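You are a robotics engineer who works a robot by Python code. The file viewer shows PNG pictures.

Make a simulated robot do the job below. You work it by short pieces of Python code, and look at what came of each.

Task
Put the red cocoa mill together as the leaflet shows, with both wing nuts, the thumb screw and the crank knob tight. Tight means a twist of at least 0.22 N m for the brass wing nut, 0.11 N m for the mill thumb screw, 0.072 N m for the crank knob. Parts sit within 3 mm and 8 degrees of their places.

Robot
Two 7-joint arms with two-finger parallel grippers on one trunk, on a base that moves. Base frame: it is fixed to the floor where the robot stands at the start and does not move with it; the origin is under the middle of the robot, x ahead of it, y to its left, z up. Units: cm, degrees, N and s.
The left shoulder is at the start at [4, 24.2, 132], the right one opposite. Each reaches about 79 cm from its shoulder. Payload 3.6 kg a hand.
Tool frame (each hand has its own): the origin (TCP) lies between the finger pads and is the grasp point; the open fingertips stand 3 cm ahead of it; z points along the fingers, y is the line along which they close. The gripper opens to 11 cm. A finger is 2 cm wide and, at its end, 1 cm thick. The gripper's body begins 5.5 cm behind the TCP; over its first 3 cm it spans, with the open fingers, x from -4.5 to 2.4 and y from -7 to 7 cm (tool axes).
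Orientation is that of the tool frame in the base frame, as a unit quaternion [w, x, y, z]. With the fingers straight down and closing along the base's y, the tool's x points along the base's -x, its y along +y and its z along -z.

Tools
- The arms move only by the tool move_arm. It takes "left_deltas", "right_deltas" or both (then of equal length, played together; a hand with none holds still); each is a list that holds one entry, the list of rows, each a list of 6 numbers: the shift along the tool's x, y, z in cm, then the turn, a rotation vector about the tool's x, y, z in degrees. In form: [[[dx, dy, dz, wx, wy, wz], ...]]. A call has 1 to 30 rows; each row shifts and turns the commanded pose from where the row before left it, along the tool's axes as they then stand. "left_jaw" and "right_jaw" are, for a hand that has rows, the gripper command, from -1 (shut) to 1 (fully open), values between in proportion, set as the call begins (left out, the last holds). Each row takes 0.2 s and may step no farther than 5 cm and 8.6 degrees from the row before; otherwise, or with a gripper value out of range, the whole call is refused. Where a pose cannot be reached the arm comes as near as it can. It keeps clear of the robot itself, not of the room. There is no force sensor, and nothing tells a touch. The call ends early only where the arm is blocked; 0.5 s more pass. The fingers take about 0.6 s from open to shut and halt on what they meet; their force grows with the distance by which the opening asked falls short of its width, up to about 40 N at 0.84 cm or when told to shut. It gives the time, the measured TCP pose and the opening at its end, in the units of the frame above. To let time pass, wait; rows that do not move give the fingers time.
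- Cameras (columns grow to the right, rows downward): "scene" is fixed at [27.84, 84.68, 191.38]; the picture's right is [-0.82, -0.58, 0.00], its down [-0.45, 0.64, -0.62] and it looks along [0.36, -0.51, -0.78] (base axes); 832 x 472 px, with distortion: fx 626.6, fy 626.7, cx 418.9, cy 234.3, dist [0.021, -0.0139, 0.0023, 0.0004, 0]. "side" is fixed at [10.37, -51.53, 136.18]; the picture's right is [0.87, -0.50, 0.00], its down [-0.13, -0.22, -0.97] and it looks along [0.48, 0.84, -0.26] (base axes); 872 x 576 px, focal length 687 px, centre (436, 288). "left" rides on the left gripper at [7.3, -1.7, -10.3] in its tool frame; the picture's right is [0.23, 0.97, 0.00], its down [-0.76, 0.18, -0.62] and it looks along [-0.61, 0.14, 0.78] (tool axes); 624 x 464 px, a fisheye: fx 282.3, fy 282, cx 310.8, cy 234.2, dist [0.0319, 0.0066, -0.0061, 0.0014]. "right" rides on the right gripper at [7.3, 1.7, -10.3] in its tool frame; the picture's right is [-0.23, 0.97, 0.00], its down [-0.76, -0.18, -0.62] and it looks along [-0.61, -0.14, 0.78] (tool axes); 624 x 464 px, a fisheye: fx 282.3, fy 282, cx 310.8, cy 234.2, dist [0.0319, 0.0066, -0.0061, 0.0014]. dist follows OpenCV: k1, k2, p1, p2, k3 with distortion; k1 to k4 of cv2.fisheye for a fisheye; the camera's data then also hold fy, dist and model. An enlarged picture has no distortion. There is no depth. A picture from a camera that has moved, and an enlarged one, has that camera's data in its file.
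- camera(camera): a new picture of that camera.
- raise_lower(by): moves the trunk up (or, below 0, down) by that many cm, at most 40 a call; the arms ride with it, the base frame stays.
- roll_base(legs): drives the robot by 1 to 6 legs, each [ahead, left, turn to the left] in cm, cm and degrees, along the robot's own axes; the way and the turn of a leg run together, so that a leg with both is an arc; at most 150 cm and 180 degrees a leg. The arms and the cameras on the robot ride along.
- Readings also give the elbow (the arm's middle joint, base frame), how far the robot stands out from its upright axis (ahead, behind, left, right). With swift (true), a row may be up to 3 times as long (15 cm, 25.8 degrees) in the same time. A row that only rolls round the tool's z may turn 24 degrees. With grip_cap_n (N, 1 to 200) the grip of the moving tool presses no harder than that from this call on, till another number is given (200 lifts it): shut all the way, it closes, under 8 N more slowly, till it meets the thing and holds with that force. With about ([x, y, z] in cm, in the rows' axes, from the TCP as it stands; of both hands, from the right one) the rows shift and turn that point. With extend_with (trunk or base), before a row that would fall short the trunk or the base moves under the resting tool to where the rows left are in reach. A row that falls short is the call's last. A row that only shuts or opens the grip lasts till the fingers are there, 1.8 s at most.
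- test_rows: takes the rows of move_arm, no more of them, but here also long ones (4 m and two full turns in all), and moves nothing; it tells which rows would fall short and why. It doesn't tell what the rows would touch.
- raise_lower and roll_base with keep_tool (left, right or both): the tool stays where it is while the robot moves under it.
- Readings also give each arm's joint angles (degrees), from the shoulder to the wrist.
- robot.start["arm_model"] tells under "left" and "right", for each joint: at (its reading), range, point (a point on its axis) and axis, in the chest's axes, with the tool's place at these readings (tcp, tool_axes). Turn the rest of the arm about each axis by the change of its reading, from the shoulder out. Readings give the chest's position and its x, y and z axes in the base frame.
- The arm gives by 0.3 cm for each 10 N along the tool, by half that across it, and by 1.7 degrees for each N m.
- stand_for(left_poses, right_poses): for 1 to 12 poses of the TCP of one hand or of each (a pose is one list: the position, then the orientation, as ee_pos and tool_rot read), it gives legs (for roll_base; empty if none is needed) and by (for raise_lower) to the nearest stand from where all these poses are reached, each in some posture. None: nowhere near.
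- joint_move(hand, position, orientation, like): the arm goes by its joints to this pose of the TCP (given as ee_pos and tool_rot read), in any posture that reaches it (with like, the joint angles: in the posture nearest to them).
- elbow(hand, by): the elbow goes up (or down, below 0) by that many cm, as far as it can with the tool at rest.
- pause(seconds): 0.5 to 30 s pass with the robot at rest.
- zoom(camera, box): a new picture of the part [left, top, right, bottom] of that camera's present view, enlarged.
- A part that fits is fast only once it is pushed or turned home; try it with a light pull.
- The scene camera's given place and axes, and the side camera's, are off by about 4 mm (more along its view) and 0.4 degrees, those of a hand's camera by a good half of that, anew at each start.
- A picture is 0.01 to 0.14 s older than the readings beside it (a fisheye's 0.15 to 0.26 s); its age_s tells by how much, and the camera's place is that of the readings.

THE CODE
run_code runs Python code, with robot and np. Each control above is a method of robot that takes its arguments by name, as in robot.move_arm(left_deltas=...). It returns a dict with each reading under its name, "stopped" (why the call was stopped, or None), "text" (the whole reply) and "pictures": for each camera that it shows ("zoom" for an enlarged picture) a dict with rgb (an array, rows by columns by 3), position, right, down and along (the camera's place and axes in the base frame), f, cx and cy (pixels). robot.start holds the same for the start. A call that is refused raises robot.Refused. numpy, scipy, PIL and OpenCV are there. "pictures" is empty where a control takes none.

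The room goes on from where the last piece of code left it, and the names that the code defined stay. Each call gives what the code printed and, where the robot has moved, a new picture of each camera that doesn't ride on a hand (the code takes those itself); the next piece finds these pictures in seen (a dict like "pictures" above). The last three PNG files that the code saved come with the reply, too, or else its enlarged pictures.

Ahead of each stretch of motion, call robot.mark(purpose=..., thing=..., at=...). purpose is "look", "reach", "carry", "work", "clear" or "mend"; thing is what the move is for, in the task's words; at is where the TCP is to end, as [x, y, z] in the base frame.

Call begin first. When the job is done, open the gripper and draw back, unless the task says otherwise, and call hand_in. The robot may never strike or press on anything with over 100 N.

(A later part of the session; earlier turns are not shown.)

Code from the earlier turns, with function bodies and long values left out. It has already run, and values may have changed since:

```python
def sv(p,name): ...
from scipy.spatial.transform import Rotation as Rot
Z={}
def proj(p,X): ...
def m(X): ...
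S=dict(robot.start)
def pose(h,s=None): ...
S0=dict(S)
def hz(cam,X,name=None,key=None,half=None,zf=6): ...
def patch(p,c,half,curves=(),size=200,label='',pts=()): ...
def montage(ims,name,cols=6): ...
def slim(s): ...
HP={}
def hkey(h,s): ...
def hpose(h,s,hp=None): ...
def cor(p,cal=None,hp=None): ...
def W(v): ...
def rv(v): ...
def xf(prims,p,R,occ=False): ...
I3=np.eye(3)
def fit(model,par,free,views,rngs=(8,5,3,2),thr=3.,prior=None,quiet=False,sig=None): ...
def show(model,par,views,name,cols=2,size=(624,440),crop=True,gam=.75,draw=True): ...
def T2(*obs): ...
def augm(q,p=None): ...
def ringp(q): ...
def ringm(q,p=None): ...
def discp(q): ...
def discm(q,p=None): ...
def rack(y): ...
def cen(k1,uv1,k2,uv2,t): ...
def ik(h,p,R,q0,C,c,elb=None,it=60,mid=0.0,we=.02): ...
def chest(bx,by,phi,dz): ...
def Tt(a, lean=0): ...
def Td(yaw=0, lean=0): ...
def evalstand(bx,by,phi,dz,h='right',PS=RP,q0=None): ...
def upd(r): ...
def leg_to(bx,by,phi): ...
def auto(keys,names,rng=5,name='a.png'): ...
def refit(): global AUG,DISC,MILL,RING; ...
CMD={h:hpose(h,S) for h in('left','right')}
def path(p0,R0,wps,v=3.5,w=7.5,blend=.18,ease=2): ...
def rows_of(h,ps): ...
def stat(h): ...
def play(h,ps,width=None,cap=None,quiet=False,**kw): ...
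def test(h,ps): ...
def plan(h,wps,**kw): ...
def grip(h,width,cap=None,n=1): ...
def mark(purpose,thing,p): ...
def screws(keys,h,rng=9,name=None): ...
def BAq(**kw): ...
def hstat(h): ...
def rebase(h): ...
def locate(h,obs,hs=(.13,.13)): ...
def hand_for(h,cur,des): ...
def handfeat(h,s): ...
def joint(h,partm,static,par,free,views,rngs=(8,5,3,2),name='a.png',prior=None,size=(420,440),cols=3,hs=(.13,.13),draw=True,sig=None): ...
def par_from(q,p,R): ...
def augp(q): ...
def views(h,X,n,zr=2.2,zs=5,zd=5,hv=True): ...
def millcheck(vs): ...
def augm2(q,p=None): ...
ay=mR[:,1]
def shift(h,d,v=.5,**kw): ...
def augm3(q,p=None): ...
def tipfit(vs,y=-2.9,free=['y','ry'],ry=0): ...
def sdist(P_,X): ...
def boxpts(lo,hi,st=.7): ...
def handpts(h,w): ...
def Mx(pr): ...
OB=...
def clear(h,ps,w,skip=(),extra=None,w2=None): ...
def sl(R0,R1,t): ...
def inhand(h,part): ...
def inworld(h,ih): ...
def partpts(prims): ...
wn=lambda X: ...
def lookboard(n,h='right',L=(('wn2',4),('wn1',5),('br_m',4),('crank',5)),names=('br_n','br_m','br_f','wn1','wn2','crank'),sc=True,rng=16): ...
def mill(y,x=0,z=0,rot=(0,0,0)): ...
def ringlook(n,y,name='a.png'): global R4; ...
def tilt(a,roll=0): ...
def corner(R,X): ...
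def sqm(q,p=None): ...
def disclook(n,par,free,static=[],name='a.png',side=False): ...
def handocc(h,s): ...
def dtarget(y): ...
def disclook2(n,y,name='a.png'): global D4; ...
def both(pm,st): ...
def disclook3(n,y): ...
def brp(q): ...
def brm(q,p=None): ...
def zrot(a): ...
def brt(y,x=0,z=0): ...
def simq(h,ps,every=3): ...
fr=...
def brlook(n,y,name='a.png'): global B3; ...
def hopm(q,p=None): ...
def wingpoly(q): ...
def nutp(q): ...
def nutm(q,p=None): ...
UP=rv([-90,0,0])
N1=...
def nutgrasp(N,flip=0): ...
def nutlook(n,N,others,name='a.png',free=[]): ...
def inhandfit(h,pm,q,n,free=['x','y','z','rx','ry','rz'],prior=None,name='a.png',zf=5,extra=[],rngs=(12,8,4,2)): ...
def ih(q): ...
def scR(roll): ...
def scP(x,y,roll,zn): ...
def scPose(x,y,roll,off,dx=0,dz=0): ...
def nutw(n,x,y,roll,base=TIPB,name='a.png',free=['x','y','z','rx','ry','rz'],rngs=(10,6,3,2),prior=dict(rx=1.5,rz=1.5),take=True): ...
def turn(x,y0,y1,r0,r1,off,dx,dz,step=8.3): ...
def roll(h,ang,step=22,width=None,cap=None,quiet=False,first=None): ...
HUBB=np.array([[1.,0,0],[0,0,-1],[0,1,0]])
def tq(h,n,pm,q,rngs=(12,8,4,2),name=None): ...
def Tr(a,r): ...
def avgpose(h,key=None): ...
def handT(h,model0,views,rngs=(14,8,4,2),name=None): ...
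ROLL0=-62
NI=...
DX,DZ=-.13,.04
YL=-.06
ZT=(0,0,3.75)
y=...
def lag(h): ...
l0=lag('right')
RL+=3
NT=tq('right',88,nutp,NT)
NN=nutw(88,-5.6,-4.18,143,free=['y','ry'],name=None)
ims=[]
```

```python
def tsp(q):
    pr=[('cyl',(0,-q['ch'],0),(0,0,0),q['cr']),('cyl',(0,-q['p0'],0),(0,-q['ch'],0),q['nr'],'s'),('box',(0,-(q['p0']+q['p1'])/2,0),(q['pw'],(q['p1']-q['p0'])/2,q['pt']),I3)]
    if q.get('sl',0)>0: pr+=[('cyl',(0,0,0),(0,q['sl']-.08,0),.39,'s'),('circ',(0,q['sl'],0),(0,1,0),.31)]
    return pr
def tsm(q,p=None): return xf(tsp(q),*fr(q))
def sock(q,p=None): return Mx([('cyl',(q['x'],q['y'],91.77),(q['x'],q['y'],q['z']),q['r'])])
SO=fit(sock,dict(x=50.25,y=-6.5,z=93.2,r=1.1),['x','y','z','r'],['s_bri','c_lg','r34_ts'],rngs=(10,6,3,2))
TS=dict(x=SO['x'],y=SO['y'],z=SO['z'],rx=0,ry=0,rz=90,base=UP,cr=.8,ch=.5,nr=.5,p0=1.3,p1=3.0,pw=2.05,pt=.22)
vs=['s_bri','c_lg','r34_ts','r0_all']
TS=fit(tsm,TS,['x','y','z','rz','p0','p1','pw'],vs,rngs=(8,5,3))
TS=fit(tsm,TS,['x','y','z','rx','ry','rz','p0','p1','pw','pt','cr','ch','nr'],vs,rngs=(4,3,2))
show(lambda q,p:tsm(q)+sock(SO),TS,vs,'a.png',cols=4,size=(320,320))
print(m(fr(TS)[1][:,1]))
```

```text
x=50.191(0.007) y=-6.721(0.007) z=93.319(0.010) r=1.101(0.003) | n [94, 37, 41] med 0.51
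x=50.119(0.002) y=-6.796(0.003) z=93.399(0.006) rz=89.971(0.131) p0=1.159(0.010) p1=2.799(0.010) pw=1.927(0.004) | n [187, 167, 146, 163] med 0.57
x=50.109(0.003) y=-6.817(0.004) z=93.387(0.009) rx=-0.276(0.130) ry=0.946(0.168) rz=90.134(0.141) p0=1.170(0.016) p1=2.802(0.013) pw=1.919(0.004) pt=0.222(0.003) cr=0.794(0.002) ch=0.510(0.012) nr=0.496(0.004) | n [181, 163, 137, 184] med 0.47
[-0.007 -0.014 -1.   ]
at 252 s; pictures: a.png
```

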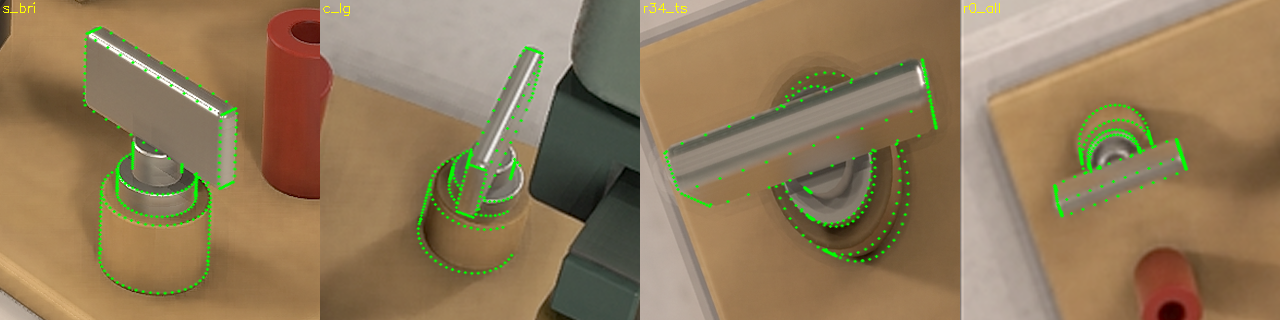

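```python
import inspect
import dis
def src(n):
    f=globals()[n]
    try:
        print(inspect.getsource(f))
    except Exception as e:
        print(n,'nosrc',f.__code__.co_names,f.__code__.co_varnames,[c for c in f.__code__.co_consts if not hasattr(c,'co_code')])
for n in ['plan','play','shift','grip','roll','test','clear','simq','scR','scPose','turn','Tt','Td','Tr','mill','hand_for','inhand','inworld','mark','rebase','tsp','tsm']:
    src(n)
print(OB)
```

```text
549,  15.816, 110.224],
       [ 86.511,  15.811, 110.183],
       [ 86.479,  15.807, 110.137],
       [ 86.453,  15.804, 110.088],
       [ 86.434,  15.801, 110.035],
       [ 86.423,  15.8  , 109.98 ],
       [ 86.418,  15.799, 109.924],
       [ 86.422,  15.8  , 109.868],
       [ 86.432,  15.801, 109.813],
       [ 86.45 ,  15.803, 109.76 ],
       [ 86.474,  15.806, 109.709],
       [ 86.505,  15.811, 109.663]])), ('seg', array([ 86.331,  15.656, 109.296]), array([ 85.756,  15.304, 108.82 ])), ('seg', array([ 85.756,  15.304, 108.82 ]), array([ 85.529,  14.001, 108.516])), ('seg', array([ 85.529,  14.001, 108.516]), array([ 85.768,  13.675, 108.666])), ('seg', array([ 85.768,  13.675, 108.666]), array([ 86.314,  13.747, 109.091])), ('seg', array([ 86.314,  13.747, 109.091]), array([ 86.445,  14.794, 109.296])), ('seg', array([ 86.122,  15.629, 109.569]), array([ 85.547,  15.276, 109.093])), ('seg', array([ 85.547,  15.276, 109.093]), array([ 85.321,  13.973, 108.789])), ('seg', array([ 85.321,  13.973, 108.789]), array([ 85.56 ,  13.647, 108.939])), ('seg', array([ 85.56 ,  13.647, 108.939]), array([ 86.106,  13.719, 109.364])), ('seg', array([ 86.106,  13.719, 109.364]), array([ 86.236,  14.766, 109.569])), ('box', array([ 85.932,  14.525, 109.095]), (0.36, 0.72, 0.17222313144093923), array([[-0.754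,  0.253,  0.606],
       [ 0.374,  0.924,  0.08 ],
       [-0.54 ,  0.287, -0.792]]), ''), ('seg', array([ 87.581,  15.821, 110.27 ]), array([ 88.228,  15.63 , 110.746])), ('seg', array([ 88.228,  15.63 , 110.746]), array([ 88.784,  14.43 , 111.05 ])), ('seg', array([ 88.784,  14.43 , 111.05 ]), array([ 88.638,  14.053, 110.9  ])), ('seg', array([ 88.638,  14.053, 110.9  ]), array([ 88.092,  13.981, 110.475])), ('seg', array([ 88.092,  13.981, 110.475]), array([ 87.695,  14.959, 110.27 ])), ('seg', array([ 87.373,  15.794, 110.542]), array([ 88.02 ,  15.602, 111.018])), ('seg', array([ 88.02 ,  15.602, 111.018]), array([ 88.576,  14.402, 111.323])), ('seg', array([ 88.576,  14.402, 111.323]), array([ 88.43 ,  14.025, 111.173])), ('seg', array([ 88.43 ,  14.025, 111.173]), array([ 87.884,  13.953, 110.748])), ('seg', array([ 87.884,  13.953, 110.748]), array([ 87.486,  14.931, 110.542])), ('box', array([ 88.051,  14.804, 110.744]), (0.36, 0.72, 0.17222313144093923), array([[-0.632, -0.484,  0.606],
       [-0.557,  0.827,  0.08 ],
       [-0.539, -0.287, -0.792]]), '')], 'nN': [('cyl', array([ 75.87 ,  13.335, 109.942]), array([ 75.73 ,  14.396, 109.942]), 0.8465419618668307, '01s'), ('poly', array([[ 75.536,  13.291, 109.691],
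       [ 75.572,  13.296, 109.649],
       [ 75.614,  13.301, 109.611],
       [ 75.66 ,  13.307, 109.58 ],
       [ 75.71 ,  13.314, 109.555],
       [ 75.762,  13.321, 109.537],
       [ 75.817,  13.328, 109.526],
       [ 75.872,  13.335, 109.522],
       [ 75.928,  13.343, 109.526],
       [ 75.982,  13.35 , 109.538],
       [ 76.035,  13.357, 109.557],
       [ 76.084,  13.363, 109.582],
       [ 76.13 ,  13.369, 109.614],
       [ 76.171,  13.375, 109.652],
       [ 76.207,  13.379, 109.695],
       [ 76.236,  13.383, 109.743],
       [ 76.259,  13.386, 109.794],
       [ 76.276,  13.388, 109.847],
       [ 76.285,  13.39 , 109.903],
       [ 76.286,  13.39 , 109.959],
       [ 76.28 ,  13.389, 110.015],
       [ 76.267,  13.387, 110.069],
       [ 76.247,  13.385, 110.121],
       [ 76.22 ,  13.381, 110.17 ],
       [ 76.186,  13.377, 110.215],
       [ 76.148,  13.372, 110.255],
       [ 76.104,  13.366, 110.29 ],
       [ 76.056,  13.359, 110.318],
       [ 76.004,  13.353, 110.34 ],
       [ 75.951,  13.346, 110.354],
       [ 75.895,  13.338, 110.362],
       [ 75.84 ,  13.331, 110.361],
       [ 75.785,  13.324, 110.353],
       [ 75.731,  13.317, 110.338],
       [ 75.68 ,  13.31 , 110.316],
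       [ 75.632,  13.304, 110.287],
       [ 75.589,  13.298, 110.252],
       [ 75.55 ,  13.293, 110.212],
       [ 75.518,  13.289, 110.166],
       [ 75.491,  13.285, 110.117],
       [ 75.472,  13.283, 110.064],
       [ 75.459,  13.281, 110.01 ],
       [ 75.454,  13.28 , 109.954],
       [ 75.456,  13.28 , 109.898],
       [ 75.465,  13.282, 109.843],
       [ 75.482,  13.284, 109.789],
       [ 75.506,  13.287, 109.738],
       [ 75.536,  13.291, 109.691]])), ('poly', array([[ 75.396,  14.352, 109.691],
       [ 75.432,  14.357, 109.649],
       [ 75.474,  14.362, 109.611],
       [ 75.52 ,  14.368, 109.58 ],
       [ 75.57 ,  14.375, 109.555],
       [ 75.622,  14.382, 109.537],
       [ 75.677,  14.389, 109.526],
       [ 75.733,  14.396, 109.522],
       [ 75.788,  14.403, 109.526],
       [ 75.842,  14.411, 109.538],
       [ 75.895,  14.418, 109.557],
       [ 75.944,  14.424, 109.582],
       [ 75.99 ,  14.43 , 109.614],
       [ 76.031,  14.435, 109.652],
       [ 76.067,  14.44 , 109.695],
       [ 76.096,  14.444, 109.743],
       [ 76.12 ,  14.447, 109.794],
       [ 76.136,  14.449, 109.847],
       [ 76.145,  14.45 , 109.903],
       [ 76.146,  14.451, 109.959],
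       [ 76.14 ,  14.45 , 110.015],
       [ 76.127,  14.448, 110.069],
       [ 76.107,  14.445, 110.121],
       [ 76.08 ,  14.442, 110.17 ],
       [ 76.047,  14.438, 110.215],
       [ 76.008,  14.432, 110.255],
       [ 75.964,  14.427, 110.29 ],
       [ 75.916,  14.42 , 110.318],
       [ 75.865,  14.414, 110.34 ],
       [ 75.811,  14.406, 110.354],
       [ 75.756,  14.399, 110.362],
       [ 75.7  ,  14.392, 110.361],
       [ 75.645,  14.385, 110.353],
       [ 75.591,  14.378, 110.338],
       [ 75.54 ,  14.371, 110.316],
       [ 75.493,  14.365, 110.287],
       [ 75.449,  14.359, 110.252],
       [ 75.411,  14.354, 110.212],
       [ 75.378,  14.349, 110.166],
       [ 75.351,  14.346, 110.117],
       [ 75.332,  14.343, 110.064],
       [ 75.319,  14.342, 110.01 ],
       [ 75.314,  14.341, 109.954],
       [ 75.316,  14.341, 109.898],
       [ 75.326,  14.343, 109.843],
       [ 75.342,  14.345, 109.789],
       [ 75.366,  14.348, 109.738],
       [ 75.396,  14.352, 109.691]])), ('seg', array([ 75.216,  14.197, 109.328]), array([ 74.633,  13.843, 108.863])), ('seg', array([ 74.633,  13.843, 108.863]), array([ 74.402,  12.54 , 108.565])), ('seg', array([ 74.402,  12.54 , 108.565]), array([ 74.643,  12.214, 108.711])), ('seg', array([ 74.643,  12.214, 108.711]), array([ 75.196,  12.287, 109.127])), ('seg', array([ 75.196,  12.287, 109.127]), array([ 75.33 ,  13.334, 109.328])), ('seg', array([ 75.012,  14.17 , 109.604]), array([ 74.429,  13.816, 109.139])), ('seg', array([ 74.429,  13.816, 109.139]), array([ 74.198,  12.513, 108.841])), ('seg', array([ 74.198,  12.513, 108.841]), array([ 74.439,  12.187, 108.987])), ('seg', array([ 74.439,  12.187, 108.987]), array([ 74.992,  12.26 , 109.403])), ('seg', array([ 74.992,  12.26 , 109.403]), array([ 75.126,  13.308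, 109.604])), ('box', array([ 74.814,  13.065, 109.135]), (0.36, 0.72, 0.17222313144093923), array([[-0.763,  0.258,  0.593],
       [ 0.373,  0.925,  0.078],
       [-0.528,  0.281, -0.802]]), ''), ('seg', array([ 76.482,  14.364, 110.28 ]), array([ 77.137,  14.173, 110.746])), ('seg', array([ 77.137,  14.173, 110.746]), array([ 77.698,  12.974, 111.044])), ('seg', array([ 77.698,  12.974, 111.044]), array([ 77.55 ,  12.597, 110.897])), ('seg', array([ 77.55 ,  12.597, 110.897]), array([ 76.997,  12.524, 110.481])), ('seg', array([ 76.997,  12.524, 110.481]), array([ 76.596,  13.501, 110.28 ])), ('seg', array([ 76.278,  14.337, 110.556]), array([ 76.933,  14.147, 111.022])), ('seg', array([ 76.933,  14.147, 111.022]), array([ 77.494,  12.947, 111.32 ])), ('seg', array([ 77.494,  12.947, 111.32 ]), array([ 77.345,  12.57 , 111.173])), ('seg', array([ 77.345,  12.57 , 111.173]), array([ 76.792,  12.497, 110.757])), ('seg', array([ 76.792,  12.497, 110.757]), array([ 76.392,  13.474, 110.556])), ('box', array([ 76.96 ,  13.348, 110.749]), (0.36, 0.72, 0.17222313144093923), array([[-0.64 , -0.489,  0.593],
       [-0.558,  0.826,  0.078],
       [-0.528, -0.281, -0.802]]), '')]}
at 252 s; pictures: none, as the robot has not moved
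```

```python
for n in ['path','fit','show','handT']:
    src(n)
a=robot.camera(camera='scene')['pictures']['scene'];sv(a,'a.png')
b=robot.camera(camera='side')['pictures']['side'];sv(b,'b.png')
hz('side',W([89,41,105]),'c.png',None,zf=3.2)
stat('right');print(S['text'][:1500])
```

```text
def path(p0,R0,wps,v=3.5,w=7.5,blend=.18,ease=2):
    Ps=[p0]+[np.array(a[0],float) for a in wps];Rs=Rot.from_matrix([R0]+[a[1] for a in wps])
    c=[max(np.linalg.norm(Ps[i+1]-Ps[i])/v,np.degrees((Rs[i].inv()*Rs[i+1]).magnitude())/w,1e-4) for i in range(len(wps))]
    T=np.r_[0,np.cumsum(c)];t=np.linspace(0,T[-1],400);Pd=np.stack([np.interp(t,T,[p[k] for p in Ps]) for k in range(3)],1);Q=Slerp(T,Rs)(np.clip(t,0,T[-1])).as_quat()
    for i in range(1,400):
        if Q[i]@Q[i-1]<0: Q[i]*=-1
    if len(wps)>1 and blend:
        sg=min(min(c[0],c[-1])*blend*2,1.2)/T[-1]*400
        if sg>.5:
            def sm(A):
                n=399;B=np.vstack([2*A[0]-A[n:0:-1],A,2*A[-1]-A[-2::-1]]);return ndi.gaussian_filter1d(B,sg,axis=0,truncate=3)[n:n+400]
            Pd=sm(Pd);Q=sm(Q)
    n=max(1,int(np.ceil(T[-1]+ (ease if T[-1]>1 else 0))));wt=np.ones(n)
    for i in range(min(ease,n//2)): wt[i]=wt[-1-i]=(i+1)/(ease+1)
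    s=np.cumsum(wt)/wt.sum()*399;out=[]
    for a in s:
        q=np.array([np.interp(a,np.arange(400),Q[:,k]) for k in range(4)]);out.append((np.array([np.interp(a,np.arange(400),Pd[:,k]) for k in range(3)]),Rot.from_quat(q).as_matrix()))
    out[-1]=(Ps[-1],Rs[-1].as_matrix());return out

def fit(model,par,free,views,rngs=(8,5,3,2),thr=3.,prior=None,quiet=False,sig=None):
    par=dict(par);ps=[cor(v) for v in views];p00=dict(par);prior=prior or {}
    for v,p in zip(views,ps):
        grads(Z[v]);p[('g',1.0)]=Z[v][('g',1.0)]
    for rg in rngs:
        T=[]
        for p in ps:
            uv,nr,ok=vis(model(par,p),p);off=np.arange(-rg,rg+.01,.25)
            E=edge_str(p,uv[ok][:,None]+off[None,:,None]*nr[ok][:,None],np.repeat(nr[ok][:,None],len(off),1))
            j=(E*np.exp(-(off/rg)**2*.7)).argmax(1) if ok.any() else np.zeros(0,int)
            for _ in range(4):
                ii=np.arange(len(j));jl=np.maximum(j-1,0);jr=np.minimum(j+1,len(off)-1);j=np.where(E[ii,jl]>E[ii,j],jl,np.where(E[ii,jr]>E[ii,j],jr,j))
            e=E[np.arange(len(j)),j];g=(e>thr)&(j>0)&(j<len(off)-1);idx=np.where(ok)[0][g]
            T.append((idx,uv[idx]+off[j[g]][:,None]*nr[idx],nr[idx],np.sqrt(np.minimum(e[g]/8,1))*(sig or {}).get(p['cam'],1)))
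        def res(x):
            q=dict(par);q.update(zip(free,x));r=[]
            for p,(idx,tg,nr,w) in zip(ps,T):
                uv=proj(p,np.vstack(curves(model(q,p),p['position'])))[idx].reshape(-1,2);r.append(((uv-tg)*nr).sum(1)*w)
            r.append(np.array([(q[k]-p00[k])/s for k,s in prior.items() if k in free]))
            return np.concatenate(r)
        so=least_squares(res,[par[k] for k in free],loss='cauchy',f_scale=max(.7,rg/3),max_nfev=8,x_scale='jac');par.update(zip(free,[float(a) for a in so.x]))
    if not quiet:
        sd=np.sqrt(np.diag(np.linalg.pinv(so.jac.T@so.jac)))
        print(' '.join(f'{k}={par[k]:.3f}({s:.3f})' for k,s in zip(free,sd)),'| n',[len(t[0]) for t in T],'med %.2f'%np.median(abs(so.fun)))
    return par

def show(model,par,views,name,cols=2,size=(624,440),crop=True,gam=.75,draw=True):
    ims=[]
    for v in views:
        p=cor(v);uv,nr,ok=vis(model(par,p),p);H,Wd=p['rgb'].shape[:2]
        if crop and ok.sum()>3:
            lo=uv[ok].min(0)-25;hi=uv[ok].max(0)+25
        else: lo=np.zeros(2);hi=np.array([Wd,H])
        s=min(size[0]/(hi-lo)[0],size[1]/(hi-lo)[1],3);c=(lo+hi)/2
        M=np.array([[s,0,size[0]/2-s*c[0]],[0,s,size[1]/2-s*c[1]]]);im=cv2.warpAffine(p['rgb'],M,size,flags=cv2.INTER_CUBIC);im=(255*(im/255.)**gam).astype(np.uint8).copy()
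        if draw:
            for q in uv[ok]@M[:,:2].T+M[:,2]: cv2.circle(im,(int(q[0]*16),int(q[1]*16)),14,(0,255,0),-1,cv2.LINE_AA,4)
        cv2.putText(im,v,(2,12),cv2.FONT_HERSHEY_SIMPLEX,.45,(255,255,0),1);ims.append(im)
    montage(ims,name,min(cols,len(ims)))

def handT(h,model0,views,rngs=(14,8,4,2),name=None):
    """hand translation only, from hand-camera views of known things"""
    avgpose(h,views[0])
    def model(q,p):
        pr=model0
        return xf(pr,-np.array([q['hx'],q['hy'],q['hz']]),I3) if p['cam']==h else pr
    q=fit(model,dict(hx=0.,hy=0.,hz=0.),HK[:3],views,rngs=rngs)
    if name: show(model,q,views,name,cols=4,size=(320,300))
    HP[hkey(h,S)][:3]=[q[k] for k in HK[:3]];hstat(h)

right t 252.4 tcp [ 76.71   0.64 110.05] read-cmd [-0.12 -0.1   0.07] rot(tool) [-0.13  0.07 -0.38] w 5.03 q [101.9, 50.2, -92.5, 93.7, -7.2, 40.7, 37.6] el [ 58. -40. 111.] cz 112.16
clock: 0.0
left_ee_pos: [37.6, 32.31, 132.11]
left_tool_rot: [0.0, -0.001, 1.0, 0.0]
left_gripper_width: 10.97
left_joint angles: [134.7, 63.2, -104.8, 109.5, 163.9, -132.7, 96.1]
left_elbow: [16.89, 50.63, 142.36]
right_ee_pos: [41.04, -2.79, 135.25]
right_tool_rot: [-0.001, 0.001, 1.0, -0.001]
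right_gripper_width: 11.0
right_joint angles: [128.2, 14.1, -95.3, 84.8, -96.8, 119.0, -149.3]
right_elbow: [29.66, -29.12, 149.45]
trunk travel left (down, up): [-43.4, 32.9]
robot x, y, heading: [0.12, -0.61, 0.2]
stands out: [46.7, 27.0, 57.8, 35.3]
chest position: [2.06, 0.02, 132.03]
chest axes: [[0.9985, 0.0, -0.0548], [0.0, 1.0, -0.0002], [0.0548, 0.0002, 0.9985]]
at 252 s; pictures: a.png, b.png, c.png
```

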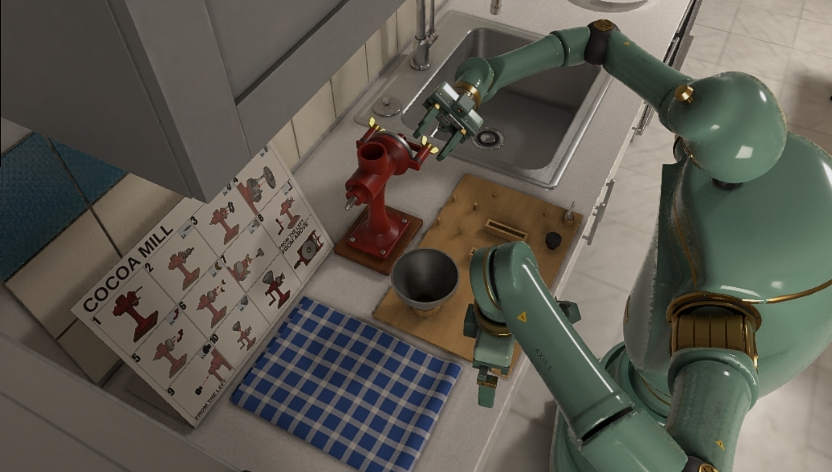

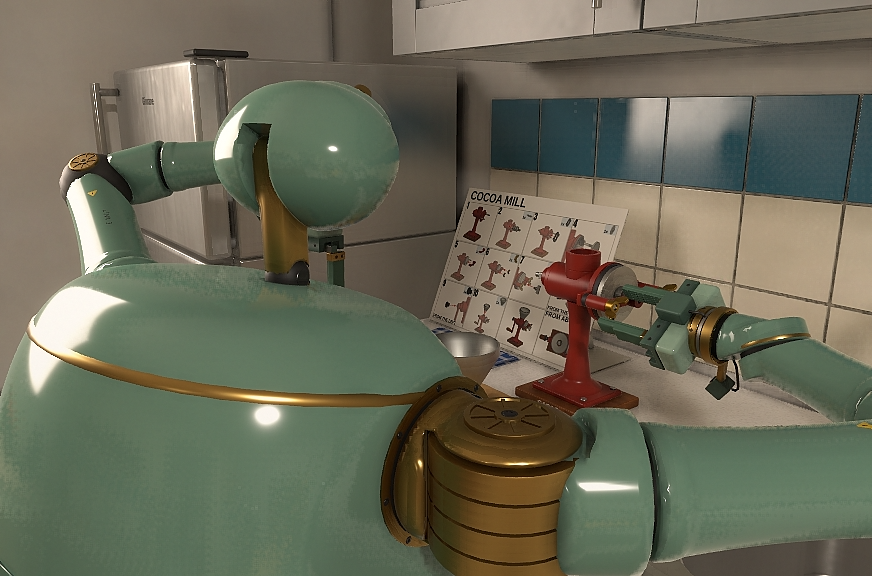

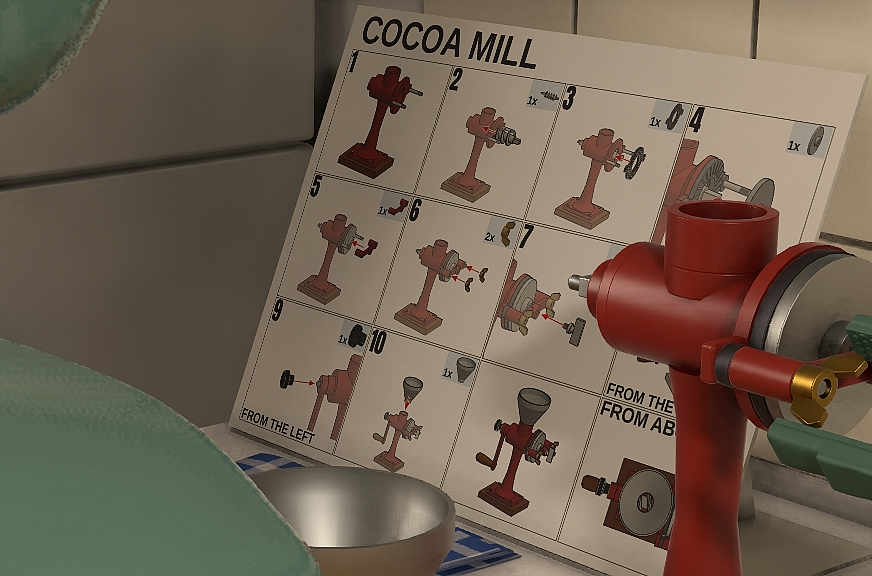

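```python
h='right'
p0,R0=CMD[h];ay=mill(0)[1][:,1]
tsP,tsR=fr(TS);print(m(tsP),tsR.round(3))
Rg=Tt(0)
G=tsP+np.array([0,0,4.3])
pre=G+np.array([0,0,3.2])
wps=[(p0-5.5*ay,R0),(W([68,-9,110]),Tr(60,85)),(W([56,-8,107]),Tr(15,15)),(pre,Rg)]
ps=plan(h,wps,v=3.5,w=8)
test(h,ps);clear(h,ps,5.0,w2=3);simq(h,ps)
```

```text
[50.109 -6.817 93.387] [[-0.13  -0.006 -0.991]
 [ 0.991 -0.014 -0.13 ]
 [-0.014 -1.     0.007]]
25 rows: every row is in reach
clearance {'mill': (1.14, 0), 'auger': (3.22, 0), 'thumb': (0.89, 24), 'disc': (3.27, 0), 'bridge': (1.51, 0), 'nN': (-0.09, 0)} of 25
0 [102.  52. -93.  94.  -7.  42.  37.] 0.0 [ 58. -41. 111.]
3 [105.  59. -95.  97. -17.  50.  32.] 0.0 [ 55. -44. 113.]
6 [113.  63. -98. 103. -32.  53.  27.] 0.0 [ 53. -46. 115.]
9 [ 122.   68. -101.  112.  -49.   54.   24.] 0.0 [ 51. -48. 116.]
12 [ 127.   67. -102.  117.  -61.   64.   14.] 0.0 [ 51. -47. 118.]
15 [ 132.   62. -102.  121.  -70.   74.    3.] 0.0 [ 52. -46. 120.]
18 [ 138.   57. -103.  127.  -79.   82.   -6.] 0.0 [ 53. -44. 123.]
21 [ 142.   48. -105.  135.  -86.   86.  -10.] 0.0 [ 54. -40. 126.]
24 [ 140.   35. -106.  140.  -89.   85.   -6.] 0.0 [ 57. -34. 128.]
at 252 s; pictures: scene, side
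```

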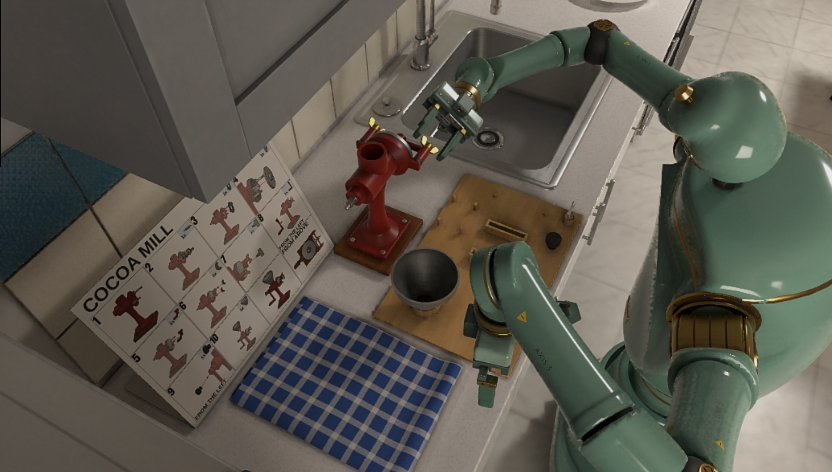

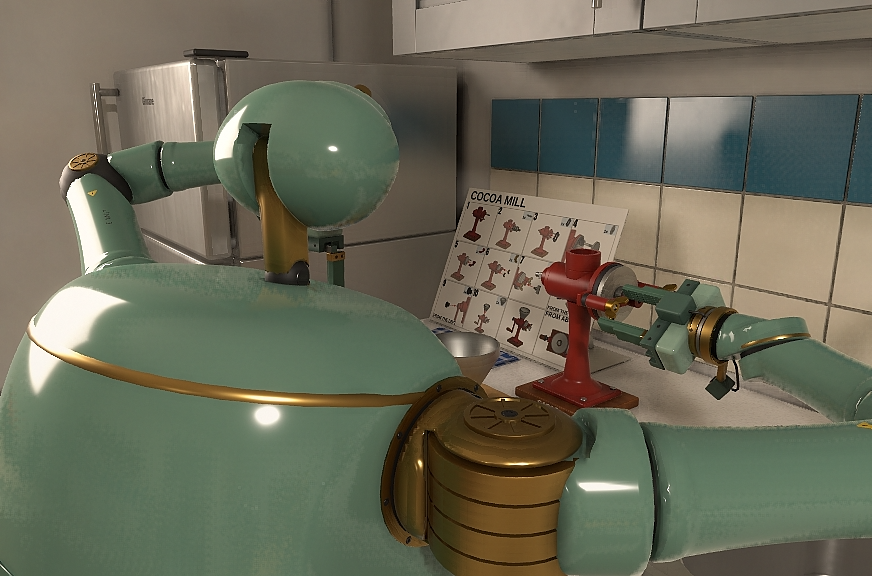

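```python
clear(h,ps,5.0)
test(h,ps+path(pre,Rg,[(G,Rg)],v=1))
mark('reach','mill thumb screw',G)
play(h,ps)
hz('right',tsP+[0,0,1.5],'a.png','r77',zf=4);hz('scene',tsP+[0,0,4],'b.png','c77',zf=6)
p=robot.camera(camera='right')['pictures']['right'];sv(p,'c.png')
```

```text
clearance {'mill': (2.09, 0), 'auger': (3.22, 0), 'thumb': (1.27, 24), 'disc': (3.27, 0), 'bridge': (1.53, 0), 'nN': (0.45, 0)} of 25
16 rows: every row is in reach
right t 257.8 tcp [ 50.07  -7.04 100.74] read-cmd [-0.04 -0.23 -0.15] rot(tool) [-0.32 -0.02  0.13] w 5.03 q [141.7, 35.0, -107.1, 141.1, -88.3, 84.1, -5.7] el [ 56. -34. 128.] cz 111.94
at 258 s; pictures: scene, side, a.png, b.png, c.png
```

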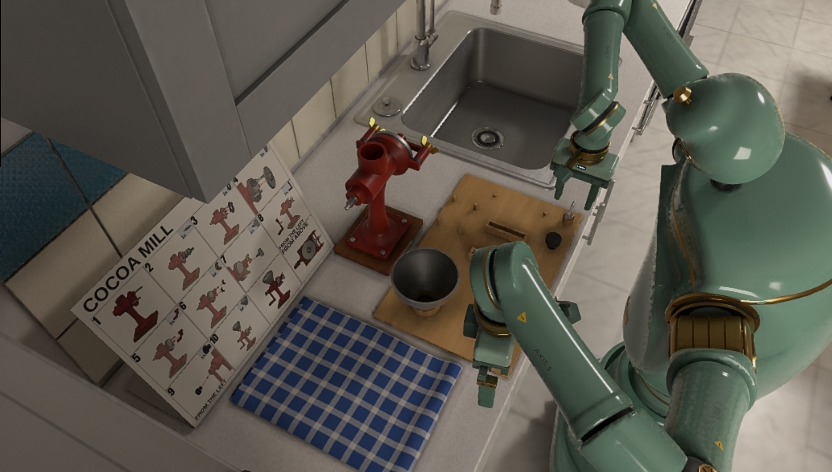

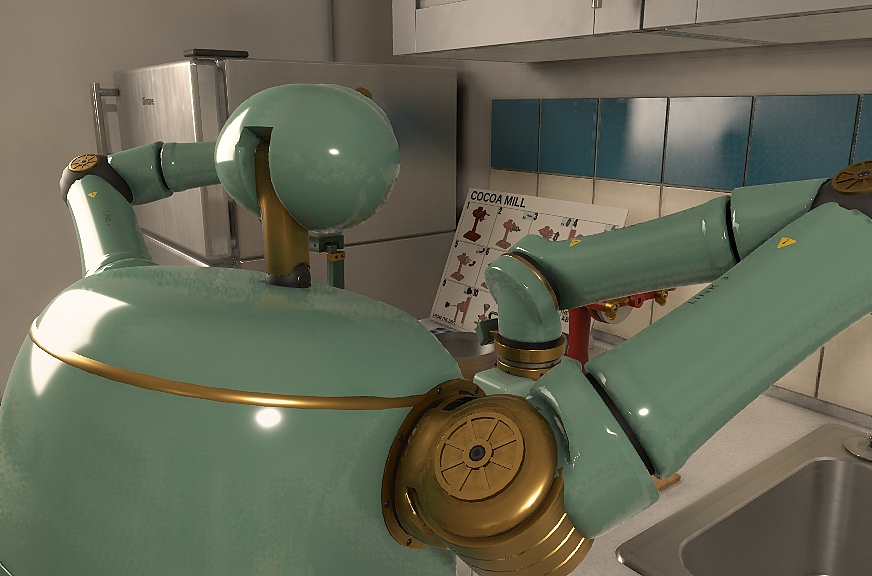

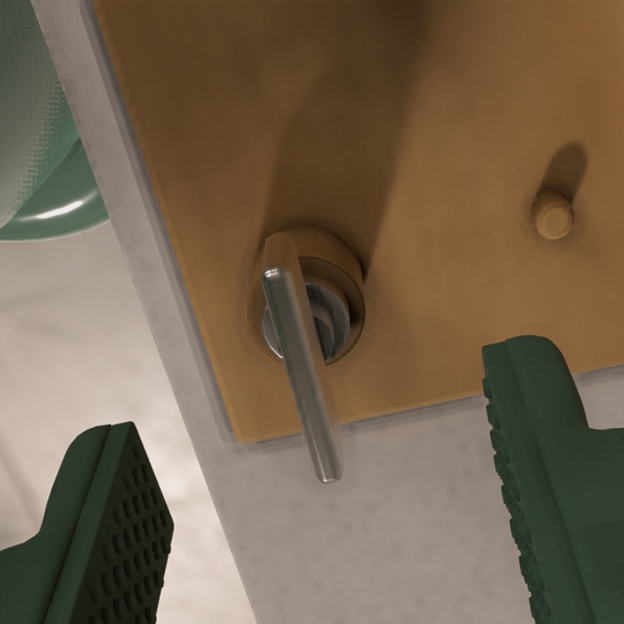

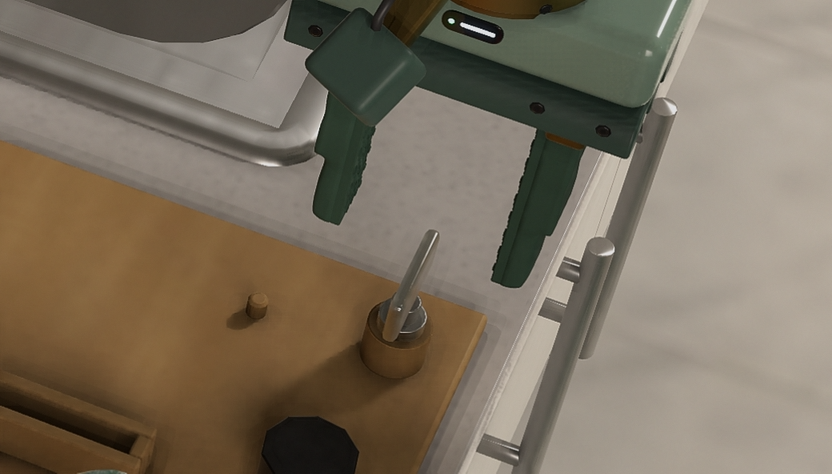

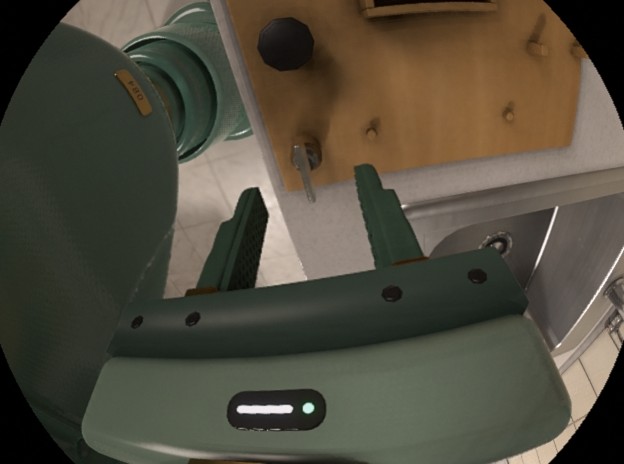

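```python
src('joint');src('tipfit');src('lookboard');print(SO)
hz('right',W([50.8,0.8,93.5]),None,'r77k',zf=4);hz('scene',W([50.8,0.8,93.5]),None,'c77k',zf=6)
show(tsm,TS,['r77','c77'],'a.png')
```

```text
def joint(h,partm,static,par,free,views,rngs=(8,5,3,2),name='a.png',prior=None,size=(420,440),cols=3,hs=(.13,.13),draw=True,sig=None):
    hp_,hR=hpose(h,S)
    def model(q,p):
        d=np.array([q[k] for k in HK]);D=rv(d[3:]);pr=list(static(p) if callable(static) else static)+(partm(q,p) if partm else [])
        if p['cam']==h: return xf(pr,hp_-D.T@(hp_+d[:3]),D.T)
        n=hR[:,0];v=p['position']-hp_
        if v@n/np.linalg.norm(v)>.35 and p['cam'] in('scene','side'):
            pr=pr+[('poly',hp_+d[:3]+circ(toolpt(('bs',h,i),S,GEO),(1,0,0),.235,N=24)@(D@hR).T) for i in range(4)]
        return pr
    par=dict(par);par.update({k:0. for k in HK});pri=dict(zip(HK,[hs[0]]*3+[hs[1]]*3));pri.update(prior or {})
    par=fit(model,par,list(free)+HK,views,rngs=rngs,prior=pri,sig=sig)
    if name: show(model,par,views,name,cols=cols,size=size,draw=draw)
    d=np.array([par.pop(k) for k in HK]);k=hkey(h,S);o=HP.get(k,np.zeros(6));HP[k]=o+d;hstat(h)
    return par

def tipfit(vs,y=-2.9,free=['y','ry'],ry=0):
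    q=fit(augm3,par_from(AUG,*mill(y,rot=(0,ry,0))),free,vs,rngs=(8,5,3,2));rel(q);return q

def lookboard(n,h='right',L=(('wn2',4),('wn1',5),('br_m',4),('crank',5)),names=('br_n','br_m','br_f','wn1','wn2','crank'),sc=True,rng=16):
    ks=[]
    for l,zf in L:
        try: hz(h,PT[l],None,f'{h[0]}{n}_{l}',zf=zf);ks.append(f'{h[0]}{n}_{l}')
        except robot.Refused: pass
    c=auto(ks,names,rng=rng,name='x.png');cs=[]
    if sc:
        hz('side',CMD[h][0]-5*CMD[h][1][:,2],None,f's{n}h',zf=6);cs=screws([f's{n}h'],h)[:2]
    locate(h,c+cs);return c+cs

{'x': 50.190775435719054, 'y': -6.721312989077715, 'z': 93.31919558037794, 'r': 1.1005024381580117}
at 258 s; pictures: a.png
```

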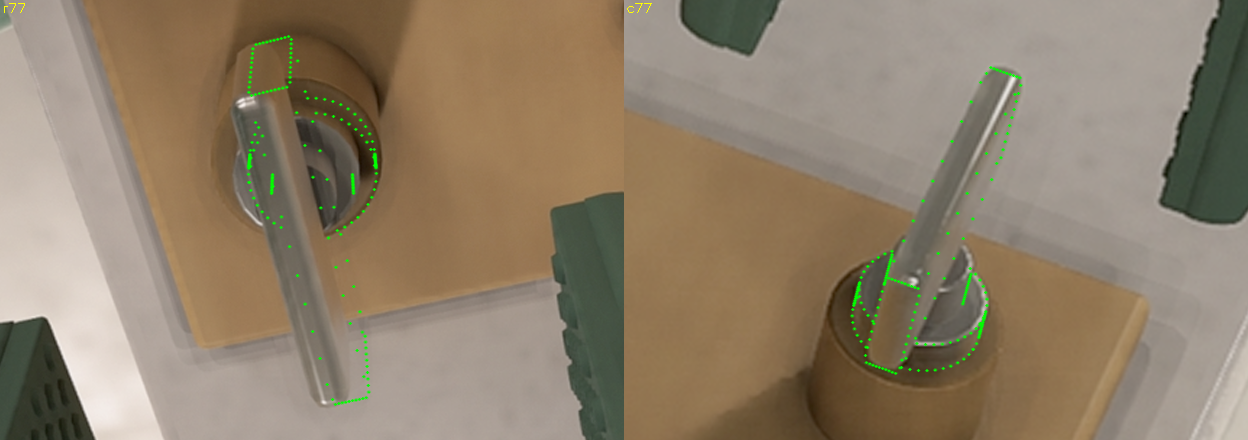

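```python
sock=[('cyl',W([SO['x'],SO['y'],91.8]),W([SO['x'],SO['y'],SO['z']]),SO['r'],'1s')]
hz('scene',CMD[h][0]+[0,0,5],None,'c77h',zf=6)
avgpose(h,'r77')
q=joint(h,lambda q,p:tsm(q),sock,TS,['x','y','z','rz','rx','ry'],['r77','c77','c77h'],rngs=(14,8,4,2),prior=dict(x=.03,y=.03,z=.03,rx=.5,ry=.5))
print(inhand(h,fr(q))[0])
```

```text
x=50.099(0.005) y=-6.676(0.025) z=93.589(0.030) rz=94.082(0.276) rx=-0.585(0.282) ry=1.450(0.254) hx=0.065(0.007) hy=0.058(0.038) hz=-0.064(0.058) hrx=0.437(0.145) hry=0.458(0.062) hrz=-0.184(0.084) | n [144, 260, 101] med 0.44
right true [ 50.14  -6.99 100.68] true-cmd [ 0.03 -0.18 -0.21] rot(M) [ 0.48  0.14 -0.29]
[ 0.258 -0.027  7.09 ]
at 258 s; pictures: a.png
```

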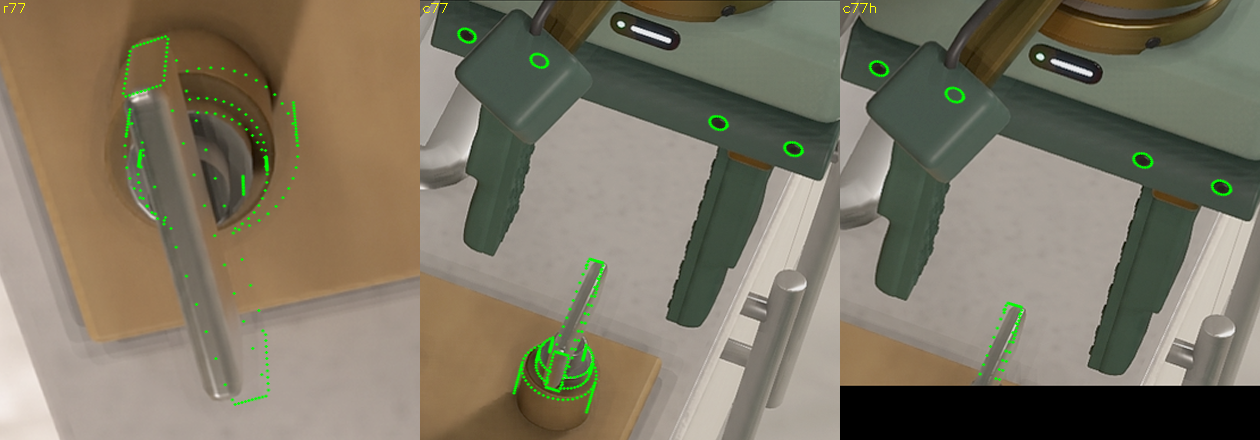

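```python
HP.pop(hkey(h,S),None);avgpose(h,'r77');print(HP[hkey(h,S)].round(2))
q0=fit(lambda q,p:tsm(q)+sock,TS,['x','y','rz','rx','ry'],['c77'],rngs=(3,2),prior=dict(y=.03,rx=.5))
pr0=tsm(TS)+sock
def mdl(q,p): return xf(pr0,-W([q['hx'],q['hy'],q['hz']]),I3)
for hx in(.1,.2,.3):
    q=fit(mdl,dict(hx=hx,hy=0.,hz=0.),['hx','hy','hz'],['r77'],rngs=(6,4,2),prior=dict(hz=.05))
show(mdl,q,['r77'],'a.png',size=(624,624))
for i,l in enumerate(['br_n']):
    pass
```

```text
[0.   0.   0.   0.   0.07 0.03]
x=50.114(0.007) y=-6.846(0.017) rz=89.949(0.225) rx=-0.775(0.373) ry=0.984(0.322) | n [216] med 0.44
hx=0.036(0.007) hy=-0.059(0.022) hz=-0.164(0.062) | n [133] med 0.70
hx=0.237(0.005) hy=0.076(0.018) hz=0.220(0.042) | n [204] med 0.55
hx=0.234(0.005) hy=0.068(0.018) hz=0.199(0.042) | n [202] med 0.45
at 258 s; pictures: a.png
```

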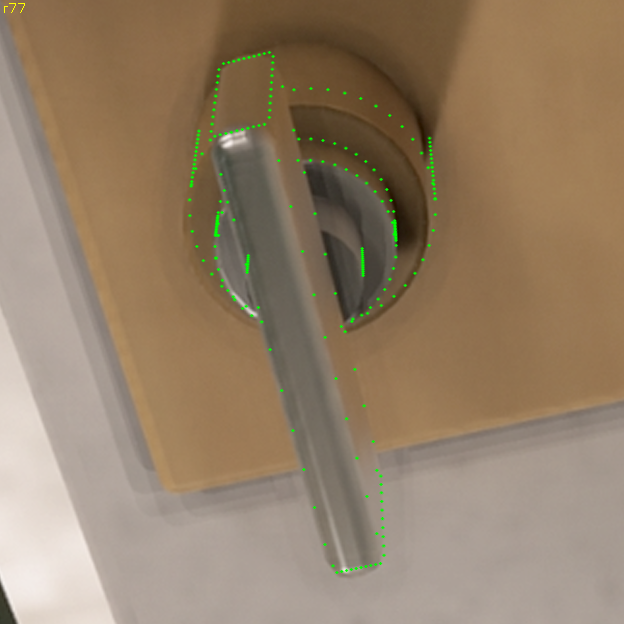

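```python
HP[hkey(h,S)][:3]=W([.22,.05,.08]);hstat(h)
tp,tR=hpose(h,S);Gc=CMD[h][0]+(G-tp)
print(m(Gc))
play(h,plan(h,[(Gc,Rg)],v=1.1,ease=1),width=2.2)
avgpose(h)
TI=dict(TS);pI,RI=inhand(h,fr(TS));print(pI,RI.round(2))
```

```text
right true [ 50.29  -6.99 100.82] true-cmd [ 0.18 -0.18 -0.07] rot(M) [-0.01 -0.26 -0.1 ]
[49.927 -6.641 97.753]
right t 259.1 tcp [49.89 -6.85 97.53] read-cmd [-0.03 -0.21 -0.22] rot(tool) [-0.32 -0.02  0.13] w 2.26 q [137.5, 33.1, -110.3, 142.8, -94.3, 80.3, -0.2] el [ 58. -33. 127.] cz 111.94
[0.03  0.193 4.145] [[ 1.   -0.01 -0.  ]
 [-0.   -0.01 -1.  ]
 [ 0.01  1.   -0.01]]
at 259 s; pictures: scene, side
```

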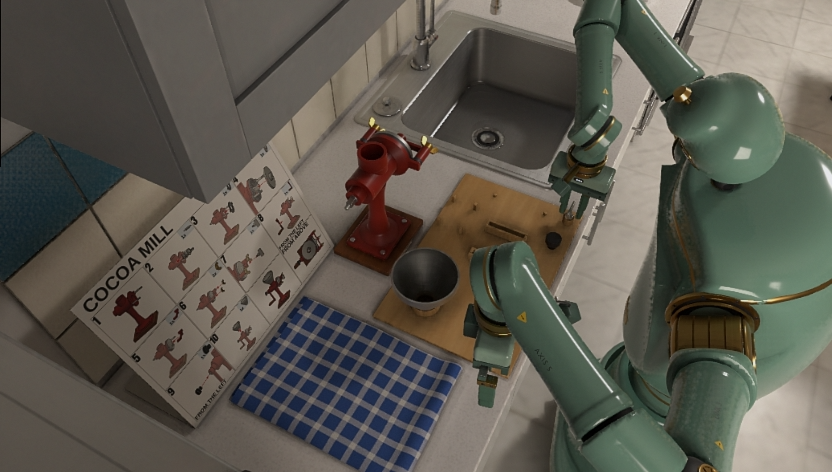

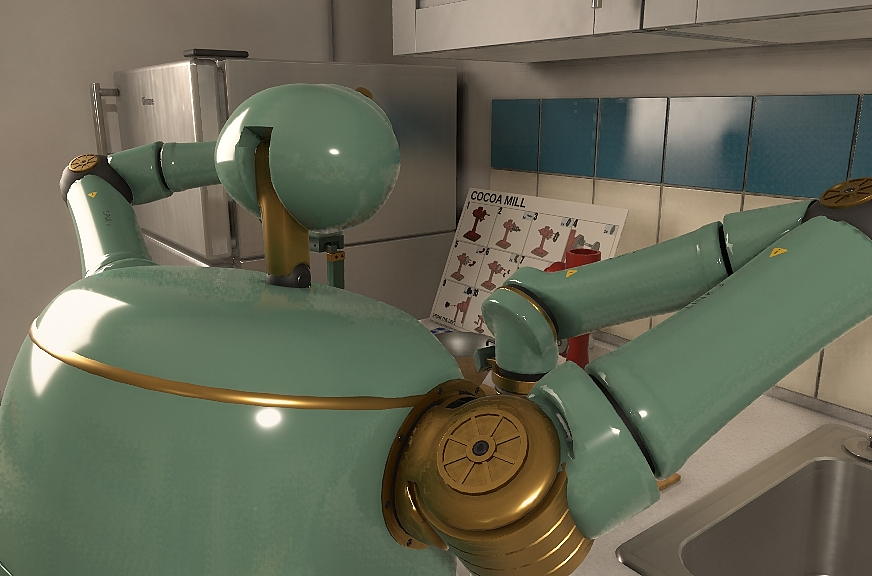

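```python
TI=dict(TS,x=float(pI[0]),y=float(pI[1])-.15,z=float(pI[2]),rx=0.,ry=0.,rz=0.,base=HUBB)
TI=inhandfit(h,tsp,TI,78,prior=dict(z=.08,rx=1,ry=1),name='a.png',rngs=(10,6,4,2))
hz('scene',tsP+[0,0,3],'b.png','c78',zf=6);sv(Z['r78i'],'c.png')
```

```text
x=0.194(0.027) y=0.025(0.006) z=4.076(0.049) rx=0.148(0.178) ry=2.316(0.191) rz=0.505(0.188) | n [81] med 0.45
at 259 s; pictures: a.png, b.png, c.png
```

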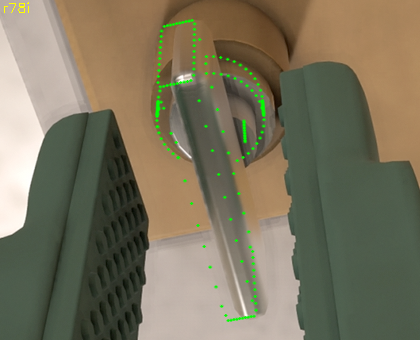

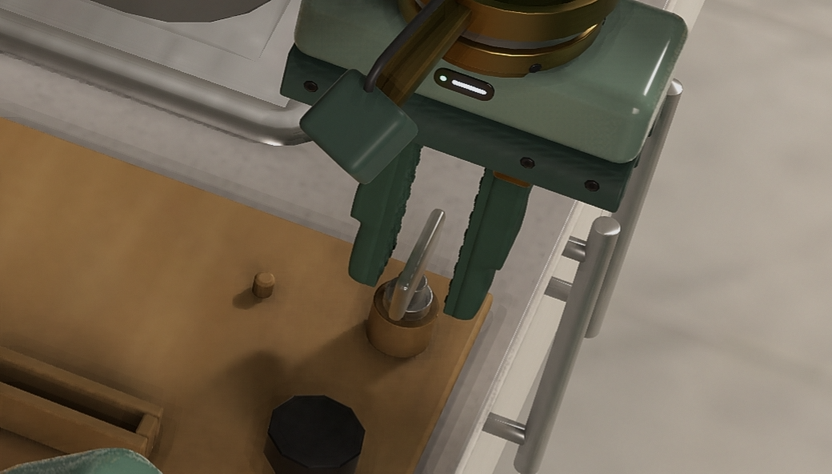

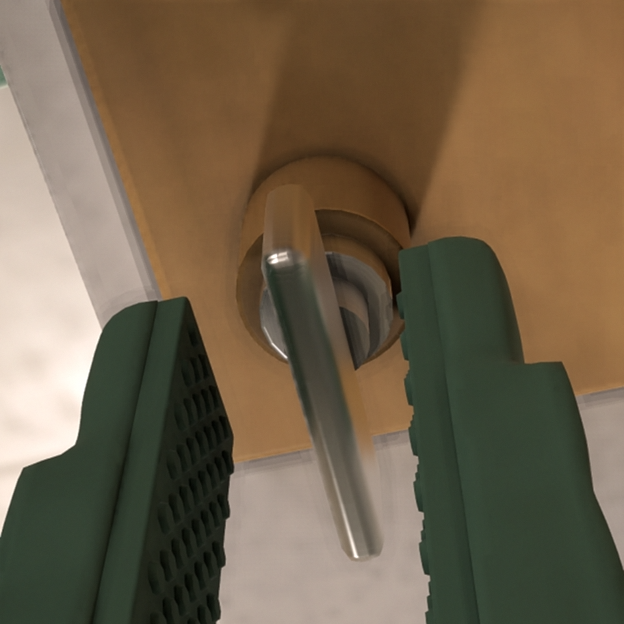

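```python
def mI(q,p):
    tp,tR=hpose(h,p['S']);return xf(tsp(q),tp+tR@np.array([q['x'],q['y'],q['z']]),tR@rv([q['rx'],q['ry'],q['rz']])@q['base'])
T1=dict(TS,x=0.05,y=.15,z=4.15,rx=0.,ry=0.,rz=0.,base=HUBB)
T1=fit(mI,T1,['x','y','z','rx','ry','rz'],['r78i'],rngs=(6,4,2),prior=dict(z=.08,rx=1,ry=1))
show(mI,T1,['r78i'],'a.png',size=(624,624))
# fingertip corners in hand picture
p=cor('r78i');tp,tR=hpose(h,S);w=S['right_gripper_width']/2
for s in(-1,1):
    for x in(1,-1): print(s,x,proj(p,tp+tR@np.array([x,s*w,3.])).round(1))
p=cor('r77');tp,tR=hpose(h,Z['r77']['S']);w=Z['r77']['S']['right_gripper_width']/2
for s in(-1,1):
    for x in(1,-1): print(s,x,proj(p,tp+tR@np.array([x,s*w,3.])).round(1))
print(screws(['c78'],h),screws(['c77'],h))
```

```text
x=0.076(0.016) y=0.181(0.004) z=4.203(0.030) rx=0.048(0.112) ry=1.407(0.138) rz=0.164(0.121) | n [153] med 0.42
-1 1 [192.7 292.9]
-1 -1 [240.  438.5]
1 1 [391.2 250.5]
1 -1 [424.1 402.4]
-1 1 [138.3 418.5]
-1 -1 [180.5 526.5]
1 1 [474.6 346.7]
1 -1 [492.5 465.4]
[('c78', ('bs', 'right', 0), array([591.525, 185.037]), 1.0), ('c78', ('bs', 'right', 1), array([526.995, 162.157]), 1.0), ('c78', ('bs', 'right', 2), array([383.91 ,  99.454]), 1.0), ('c78', ('bs', 'right', 3), array([310.437,  85.664]), 1.0)] [('c77', ('bs', 'right', 0), array([602.837, 130.499]), 1.0), ('c77', ('bs', 'right', 1), array([536.782, 107.434]), 1.0), ('c77', ('bs', 'right', 2), array([379.903,  35.864]), 1.0), ('c77', ('bs', 'right', 3), array([315.253,  30.289]), 1.0)]
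at 259 s; pictures: a.png
```

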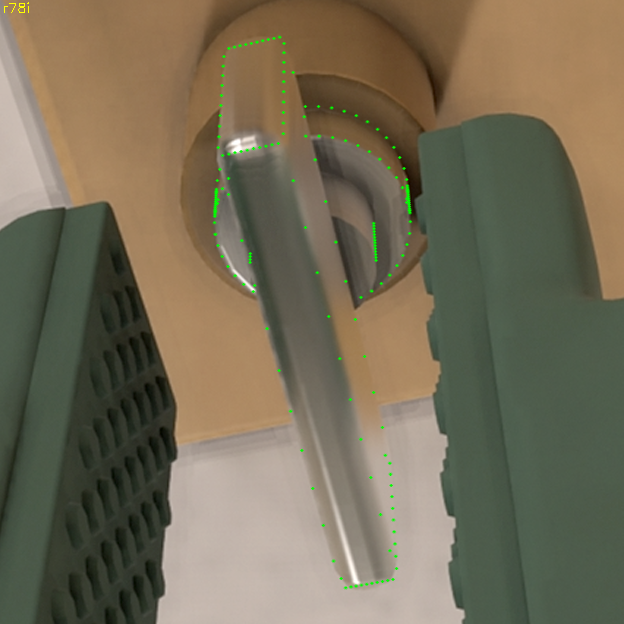

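```python
import time
p,R=CMD[h];pn=p+R@np.array([.07,.18,-.1])
r=play(h,[(pn,R)]*3,width=0,cap=30)
time.sleep(.4)
T1=dict(T1,x=0.,y=0.,z=4.3)
hz(h,hpose(h,S)[0]+R@[0,0,3],None,'r79i',zf=5)
T1=fit(mI,T1,['x','y','z','rx','ry','rz'],['r79i'],rngs=(6,4,2),prior=dict(z=.08,rx=1,ry=1))
show(mI,T1,['r79i'],'a.png',size=(624,624));hz('scene',tsP+[0,0,3],'b.png','c79',zf=6)
```

```text
right t 259.9 tcp [50.24 -6.81 97.77] read-cmd [ 0.13 -0.24 -0.08] rot(tool) [-0.16 -0.01  0.13] w 0.41 q [137.6, 33.1, -110.2, 142.3, -93.9, 80.6, -0.9] el [ 58. -33. 127.] cz 111.94
x=-0.080(0.032) y=-0.011(0.025) z=4.298(0.072) rx=-0.500(0.421) ry=-0.260(0.233) rz=1.952(0.776) | n [37] med 0.43
at 260 s; pictures: scene, side, a.png, b.png
```

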